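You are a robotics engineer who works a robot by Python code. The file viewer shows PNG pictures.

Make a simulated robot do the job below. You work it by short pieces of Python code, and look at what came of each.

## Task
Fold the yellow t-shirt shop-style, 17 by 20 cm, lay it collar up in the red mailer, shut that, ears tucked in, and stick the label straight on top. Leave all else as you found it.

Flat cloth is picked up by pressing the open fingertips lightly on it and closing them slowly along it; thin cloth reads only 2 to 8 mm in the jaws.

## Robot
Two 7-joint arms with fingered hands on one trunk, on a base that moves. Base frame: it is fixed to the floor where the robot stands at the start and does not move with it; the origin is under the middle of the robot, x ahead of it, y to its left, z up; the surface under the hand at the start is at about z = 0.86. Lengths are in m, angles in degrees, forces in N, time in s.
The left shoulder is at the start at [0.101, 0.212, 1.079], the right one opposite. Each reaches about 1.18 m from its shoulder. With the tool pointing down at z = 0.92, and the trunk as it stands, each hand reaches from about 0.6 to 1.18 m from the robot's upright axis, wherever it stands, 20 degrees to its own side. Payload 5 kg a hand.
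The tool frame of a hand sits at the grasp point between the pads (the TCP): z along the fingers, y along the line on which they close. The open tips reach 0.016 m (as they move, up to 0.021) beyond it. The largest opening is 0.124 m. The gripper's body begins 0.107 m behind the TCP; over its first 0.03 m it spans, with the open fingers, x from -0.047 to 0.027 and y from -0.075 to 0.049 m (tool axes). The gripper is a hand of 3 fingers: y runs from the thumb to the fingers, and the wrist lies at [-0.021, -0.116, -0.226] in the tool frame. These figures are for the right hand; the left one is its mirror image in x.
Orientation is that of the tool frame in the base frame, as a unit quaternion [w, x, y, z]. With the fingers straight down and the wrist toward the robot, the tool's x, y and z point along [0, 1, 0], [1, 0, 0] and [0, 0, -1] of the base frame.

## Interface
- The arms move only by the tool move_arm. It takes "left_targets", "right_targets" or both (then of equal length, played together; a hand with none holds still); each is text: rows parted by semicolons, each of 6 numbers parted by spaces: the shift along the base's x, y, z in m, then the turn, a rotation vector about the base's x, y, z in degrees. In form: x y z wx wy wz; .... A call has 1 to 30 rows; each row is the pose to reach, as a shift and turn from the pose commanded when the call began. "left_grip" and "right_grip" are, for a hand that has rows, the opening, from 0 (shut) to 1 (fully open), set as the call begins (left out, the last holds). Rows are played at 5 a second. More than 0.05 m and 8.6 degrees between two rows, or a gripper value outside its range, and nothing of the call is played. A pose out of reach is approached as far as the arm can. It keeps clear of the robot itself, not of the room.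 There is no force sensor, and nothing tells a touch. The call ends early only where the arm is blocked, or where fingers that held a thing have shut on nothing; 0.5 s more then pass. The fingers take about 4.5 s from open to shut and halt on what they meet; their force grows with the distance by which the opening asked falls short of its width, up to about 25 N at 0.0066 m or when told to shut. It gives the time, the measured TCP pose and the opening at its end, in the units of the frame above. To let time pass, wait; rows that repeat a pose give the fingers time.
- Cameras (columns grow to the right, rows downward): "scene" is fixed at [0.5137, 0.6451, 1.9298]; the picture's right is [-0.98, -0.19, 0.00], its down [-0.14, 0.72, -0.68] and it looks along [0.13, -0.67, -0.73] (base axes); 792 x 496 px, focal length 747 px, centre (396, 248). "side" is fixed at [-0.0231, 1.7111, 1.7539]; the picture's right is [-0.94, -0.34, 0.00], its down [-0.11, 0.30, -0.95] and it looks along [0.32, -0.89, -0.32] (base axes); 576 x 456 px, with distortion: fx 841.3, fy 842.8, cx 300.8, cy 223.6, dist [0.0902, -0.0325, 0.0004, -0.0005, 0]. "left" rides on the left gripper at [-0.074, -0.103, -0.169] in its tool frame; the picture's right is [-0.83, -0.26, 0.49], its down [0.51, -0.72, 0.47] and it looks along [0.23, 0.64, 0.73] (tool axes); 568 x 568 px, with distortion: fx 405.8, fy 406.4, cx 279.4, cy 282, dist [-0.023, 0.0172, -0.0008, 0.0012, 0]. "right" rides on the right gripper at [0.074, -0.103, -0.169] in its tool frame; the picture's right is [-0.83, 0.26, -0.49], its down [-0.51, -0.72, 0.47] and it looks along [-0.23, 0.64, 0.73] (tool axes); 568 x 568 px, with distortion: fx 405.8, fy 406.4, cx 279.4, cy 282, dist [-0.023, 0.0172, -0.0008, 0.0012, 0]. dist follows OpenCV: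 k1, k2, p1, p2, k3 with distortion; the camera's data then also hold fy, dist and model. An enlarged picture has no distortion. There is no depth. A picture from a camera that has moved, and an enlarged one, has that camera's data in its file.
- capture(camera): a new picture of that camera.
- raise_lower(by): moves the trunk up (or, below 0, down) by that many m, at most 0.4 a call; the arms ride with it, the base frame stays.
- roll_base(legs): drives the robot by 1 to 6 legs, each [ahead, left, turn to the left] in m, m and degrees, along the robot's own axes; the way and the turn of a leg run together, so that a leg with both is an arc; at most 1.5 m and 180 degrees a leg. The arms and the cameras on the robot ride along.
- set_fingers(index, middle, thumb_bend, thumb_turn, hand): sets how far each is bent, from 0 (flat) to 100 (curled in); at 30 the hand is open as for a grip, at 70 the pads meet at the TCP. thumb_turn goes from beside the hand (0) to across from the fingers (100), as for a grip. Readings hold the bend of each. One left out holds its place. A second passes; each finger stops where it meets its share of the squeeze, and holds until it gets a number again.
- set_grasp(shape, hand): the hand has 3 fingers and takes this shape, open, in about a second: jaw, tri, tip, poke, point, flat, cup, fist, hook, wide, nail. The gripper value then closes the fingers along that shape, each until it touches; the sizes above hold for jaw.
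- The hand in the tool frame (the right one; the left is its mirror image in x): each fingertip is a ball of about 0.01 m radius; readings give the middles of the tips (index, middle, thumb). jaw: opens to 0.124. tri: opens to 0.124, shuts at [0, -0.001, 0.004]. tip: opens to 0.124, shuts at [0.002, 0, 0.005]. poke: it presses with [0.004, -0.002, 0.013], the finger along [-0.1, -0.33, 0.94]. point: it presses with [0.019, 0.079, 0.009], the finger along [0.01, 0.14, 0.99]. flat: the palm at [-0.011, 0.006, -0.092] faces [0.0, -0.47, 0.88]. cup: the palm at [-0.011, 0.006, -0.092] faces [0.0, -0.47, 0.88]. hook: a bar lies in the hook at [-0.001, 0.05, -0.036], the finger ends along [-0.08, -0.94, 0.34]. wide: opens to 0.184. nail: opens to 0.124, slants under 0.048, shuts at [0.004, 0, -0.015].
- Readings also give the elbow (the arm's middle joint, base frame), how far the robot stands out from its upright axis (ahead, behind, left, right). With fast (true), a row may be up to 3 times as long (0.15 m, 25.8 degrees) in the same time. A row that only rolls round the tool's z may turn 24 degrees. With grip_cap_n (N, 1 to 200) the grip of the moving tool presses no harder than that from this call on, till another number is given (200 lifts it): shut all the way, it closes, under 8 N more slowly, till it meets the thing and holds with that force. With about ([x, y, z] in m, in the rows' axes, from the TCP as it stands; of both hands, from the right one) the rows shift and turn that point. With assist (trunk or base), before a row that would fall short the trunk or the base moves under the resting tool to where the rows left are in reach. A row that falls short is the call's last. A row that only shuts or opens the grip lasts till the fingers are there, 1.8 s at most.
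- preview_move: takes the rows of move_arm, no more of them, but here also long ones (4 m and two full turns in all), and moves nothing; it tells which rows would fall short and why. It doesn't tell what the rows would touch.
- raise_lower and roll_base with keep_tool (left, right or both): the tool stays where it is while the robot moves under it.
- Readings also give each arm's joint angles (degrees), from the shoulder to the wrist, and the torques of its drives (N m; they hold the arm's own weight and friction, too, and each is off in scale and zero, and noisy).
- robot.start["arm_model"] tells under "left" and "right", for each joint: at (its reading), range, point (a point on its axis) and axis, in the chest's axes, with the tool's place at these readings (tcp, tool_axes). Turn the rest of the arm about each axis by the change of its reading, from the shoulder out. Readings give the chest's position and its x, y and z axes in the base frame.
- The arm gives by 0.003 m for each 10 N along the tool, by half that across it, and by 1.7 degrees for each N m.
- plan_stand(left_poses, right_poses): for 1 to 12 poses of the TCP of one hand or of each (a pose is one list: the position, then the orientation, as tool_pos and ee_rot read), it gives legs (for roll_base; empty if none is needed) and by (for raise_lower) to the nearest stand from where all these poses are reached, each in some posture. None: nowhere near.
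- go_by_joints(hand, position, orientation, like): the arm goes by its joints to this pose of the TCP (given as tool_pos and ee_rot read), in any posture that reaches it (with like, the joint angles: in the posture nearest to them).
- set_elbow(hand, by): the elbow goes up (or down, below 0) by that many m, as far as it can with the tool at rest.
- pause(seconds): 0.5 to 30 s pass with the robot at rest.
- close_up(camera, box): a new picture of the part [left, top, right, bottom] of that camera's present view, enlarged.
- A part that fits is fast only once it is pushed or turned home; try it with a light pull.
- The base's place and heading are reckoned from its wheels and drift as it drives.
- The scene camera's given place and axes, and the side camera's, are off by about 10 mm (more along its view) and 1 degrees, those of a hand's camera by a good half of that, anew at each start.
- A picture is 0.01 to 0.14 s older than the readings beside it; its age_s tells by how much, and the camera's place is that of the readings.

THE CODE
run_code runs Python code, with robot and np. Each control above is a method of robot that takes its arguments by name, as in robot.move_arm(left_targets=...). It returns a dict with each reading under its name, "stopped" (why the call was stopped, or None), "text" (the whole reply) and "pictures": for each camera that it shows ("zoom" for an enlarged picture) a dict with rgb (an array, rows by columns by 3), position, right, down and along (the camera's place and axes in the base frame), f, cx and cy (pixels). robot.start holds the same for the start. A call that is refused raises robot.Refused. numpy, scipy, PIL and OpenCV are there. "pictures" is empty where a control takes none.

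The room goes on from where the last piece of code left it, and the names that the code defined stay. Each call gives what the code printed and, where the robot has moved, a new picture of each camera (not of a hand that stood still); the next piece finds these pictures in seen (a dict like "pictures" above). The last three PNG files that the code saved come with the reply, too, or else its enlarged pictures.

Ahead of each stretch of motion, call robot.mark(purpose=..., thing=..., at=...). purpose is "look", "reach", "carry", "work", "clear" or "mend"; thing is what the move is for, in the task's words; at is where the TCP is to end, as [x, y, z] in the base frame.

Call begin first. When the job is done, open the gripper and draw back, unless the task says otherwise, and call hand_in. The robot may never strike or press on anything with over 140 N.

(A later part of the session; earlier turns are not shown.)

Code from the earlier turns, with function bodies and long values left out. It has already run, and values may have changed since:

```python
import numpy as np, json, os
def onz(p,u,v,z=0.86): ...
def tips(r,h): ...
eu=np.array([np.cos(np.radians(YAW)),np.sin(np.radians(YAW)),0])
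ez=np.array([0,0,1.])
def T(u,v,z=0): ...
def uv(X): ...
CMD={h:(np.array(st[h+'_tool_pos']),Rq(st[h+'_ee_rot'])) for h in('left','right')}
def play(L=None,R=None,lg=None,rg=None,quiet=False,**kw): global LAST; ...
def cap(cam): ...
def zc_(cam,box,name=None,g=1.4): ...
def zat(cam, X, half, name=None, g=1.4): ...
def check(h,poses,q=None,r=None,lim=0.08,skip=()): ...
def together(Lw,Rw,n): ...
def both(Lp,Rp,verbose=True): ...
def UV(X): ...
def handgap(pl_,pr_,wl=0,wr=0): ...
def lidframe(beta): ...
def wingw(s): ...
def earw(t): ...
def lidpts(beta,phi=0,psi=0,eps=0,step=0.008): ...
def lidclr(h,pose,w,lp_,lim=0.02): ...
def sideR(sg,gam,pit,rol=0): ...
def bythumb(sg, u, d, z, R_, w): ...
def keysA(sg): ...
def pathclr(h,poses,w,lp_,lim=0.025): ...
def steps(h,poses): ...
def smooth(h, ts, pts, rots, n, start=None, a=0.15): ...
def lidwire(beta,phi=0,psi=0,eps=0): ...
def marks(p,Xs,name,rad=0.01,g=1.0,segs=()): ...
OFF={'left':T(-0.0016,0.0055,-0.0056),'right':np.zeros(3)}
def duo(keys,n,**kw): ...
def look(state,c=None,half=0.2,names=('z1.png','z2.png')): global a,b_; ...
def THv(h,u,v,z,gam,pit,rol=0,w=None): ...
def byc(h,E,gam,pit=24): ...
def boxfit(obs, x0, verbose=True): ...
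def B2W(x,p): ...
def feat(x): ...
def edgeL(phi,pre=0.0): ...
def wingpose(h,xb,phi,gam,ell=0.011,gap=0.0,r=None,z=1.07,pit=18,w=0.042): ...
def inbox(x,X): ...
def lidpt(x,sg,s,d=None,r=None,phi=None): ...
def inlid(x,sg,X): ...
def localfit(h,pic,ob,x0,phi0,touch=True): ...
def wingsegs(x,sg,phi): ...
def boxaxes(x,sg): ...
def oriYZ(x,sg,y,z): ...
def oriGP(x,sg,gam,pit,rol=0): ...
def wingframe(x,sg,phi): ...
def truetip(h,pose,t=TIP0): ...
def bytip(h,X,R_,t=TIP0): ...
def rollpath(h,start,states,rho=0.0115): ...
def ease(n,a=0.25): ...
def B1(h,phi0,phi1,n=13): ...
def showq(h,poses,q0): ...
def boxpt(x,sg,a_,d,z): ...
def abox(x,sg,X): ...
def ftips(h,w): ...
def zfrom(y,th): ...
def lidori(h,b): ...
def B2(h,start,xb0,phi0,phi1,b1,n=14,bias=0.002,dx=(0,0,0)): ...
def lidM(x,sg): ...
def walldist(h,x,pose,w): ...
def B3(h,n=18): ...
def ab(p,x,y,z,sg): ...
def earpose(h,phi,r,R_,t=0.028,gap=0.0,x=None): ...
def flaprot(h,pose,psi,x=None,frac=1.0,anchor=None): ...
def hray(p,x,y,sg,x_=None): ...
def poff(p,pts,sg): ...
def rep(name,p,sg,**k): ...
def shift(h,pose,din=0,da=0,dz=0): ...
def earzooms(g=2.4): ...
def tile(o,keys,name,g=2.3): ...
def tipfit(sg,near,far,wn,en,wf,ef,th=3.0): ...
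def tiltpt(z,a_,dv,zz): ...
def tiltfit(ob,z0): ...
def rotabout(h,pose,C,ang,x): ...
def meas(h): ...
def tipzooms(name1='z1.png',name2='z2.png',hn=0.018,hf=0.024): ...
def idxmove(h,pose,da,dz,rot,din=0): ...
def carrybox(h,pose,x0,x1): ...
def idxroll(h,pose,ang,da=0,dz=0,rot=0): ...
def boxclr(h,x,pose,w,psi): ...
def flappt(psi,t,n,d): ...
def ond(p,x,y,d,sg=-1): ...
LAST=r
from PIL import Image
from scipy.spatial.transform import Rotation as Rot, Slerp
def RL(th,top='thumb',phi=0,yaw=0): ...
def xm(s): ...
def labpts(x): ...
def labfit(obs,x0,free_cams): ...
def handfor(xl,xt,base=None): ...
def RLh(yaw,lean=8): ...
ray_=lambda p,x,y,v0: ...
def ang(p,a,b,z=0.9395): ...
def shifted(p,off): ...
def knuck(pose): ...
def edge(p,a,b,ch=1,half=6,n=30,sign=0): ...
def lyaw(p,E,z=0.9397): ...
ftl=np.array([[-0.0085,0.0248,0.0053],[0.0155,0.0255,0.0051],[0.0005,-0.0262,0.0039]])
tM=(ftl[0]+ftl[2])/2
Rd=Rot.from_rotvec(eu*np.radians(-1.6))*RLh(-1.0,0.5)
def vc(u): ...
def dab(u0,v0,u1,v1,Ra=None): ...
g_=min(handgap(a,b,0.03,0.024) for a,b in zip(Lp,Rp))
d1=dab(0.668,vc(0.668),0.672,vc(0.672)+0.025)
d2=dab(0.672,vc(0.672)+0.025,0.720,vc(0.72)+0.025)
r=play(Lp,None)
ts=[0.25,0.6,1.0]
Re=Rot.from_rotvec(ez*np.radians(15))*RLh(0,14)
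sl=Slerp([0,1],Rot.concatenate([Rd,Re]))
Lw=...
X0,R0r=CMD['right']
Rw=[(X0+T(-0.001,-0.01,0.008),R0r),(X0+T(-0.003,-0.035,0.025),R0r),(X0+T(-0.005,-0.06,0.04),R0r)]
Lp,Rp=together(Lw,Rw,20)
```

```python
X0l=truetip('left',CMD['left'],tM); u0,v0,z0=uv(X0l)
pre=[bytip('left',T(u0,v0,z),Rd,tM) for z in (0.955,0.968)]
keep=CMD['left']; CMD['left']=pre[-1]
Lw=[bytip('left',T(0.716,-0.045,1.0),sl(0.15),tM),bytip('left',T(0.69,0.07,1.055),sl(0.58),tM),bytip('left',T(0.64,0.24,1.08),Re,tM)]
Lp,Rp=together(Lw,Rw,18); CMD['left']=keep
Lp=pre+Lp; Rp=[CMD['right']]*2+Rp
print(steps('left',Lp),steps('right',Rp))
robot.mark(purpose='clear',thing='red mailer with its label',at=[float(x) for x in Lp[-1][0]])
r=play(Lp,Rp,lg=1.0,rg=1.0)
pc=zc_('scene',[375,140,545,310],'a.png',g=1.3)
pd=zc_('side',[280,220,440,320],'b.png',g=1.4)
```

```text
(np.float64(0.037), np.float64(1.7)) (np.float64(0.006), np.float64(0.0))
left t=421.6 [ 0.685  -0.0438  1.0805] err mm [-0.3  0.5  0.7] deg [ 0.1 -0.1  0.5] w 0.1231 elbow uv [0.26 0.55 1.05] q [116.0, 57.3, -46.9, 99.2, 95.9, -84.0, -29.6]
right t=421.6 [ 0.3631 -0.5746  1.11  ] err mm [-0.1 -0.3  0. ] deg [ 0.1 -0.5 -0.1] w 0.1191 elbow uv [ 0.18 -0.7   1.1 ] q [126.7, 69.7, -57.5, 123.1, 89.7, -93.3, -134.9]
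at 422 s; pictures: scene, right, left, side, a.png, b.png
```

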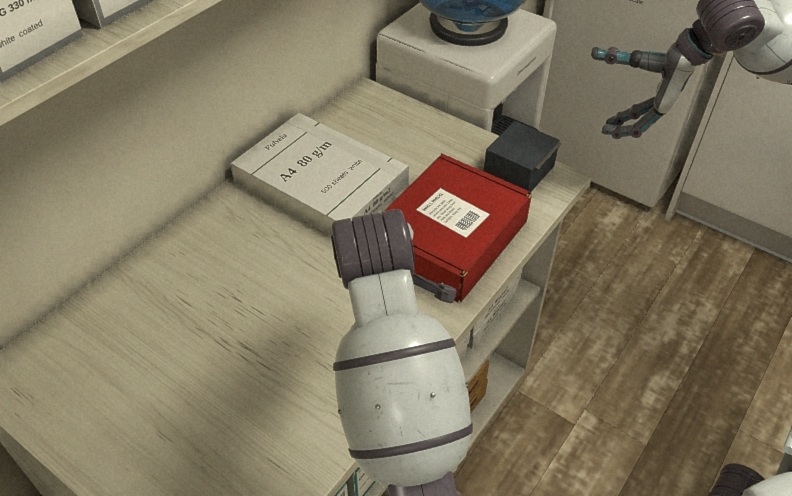

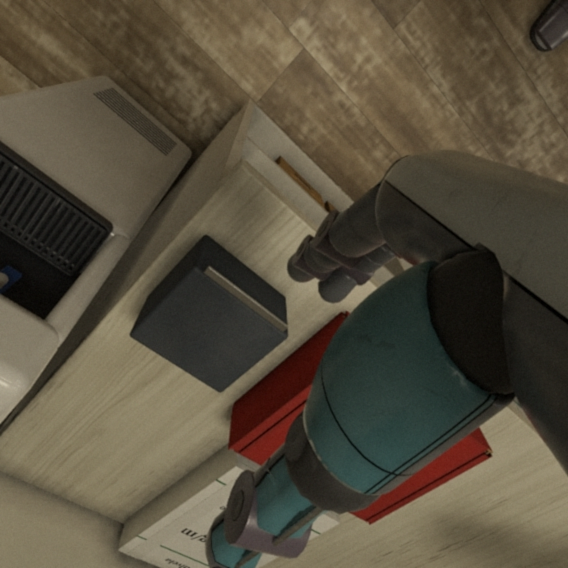

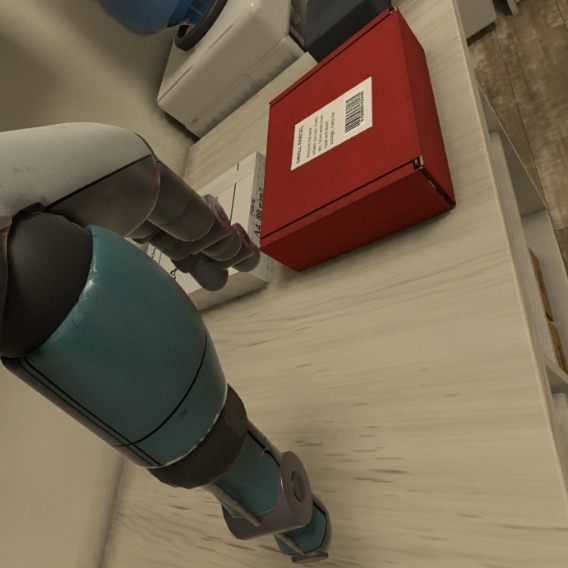

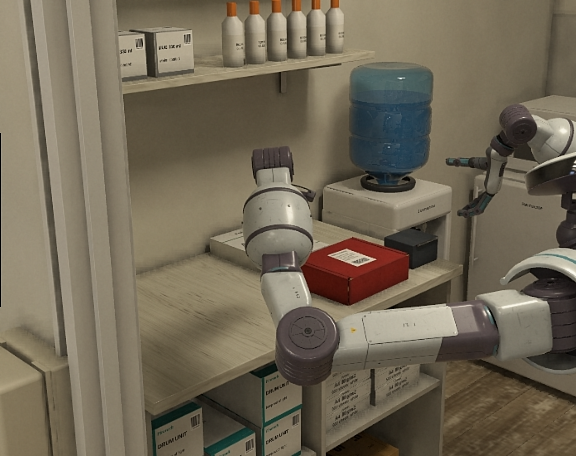

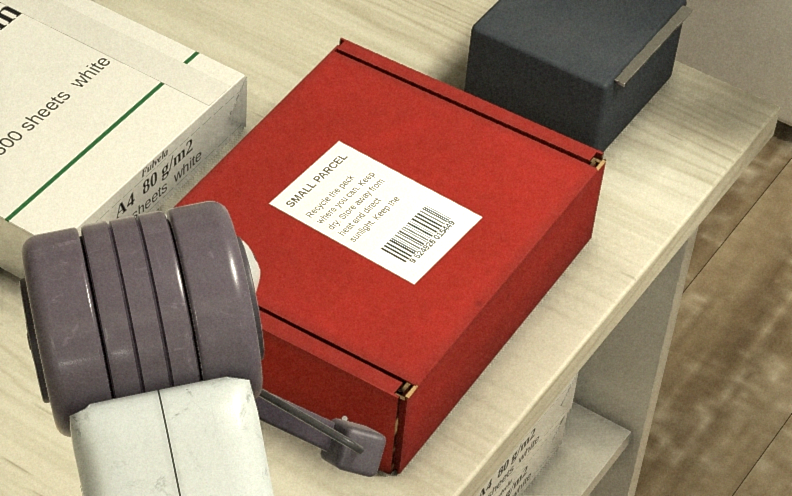

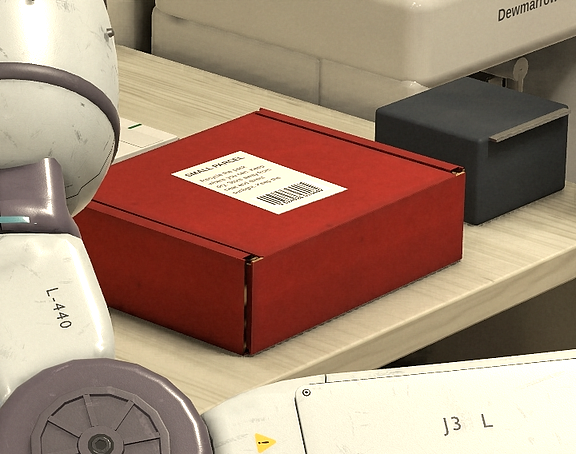

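```python
for k,(a_,b_,ch,h) in dict(labR=((339,142),(482,216),1,5),labN=((482,216),(415,284),1,5),labL=((415,284),(268,203),1,5),labF=((268,203),(339,142),1,5),lidR=((342,55),(586,166),0,2.5),rear=((334,50),(185,198),1,4)).items():
    print(k,lyaw(pc,edge(pc,a_,b_,ch=ch,half=h)))
print([np.round(uv(onz(pc,*q,0.9397))[:2],4) for q in [(339,142),(482,216),(415,284),(268,203)]])
pl=zc_('left',[250,0,470,280],'a.png',g=1.4)
s0=robot.start['pictures']['scene']['rgb']; s1=cap('scene')['rgb']
d0=robot.start['pictures']['side']['rgb']; d1=cap('side')['rgb']
Image.fromarray(np.hstack([s0,s1])).save('b.png'); Image.fromarray(np.hstack([d0,d1])).save('c.png')
```

```text
labR (-2.69, 0.08, array([ 0.7044, -0.1239]))
labN (-2.18, 0.06, array([ 0.6506, -0.0828]))
labL (-2.77, 0.06, array([ 0.7071, -0.0468]))
labF (-2.31, 0.06, array([ 0.7664, -0.0872]))
lidR (1.03, 0.11, array([ 0.714 , -0.2039]))
rear (1.57, 0.05, array([ 0.8185, -0.1151]))
[array([ 0.7636, -0.1257]), array([ 0.6494, -0.1218]), array([ 0.6514, -0.0446]), array([ 0.768 , -0.0497])]
at 422 s; pictures: a.png, b.png, c.png
```

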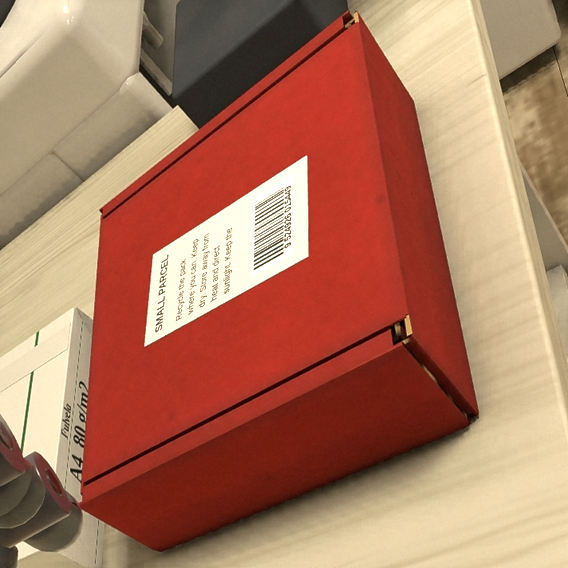

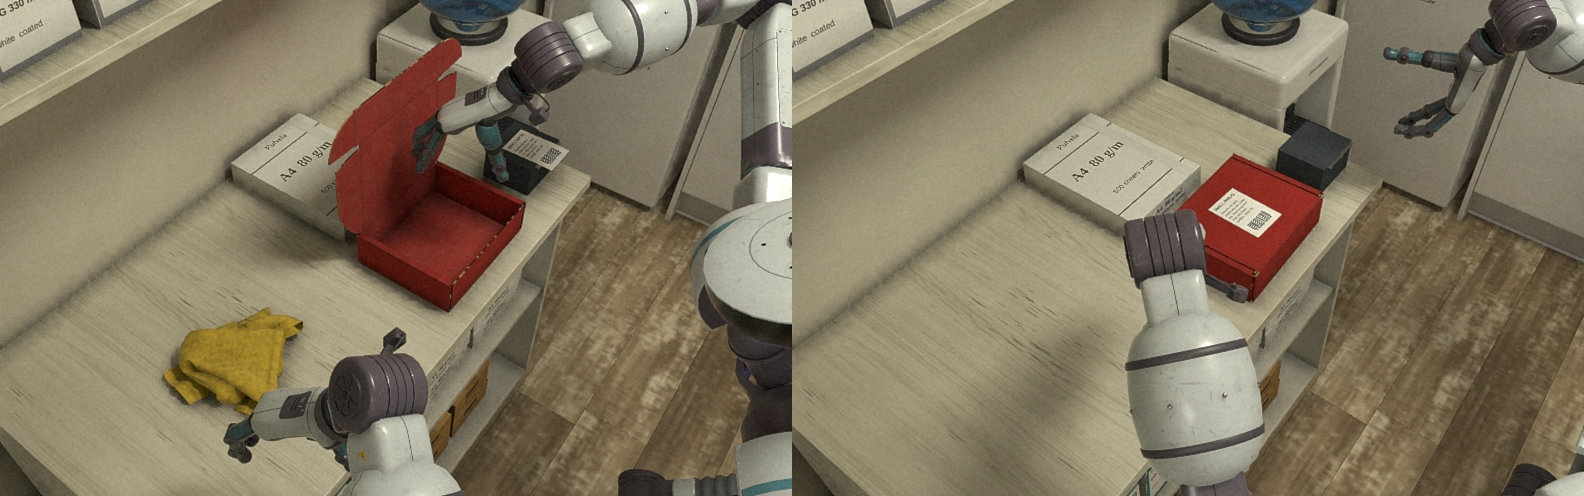

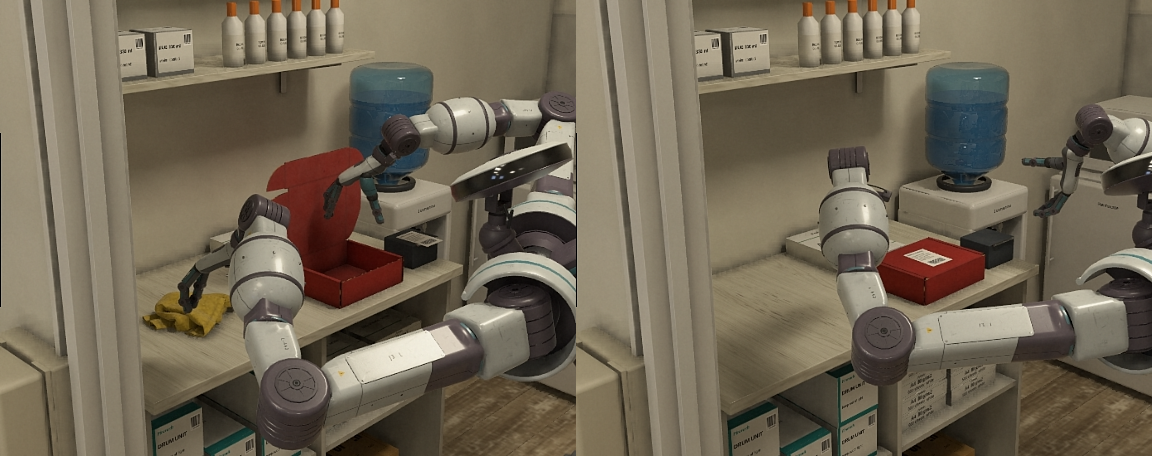

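Request:
hand_in()

```text
Handed in.
```

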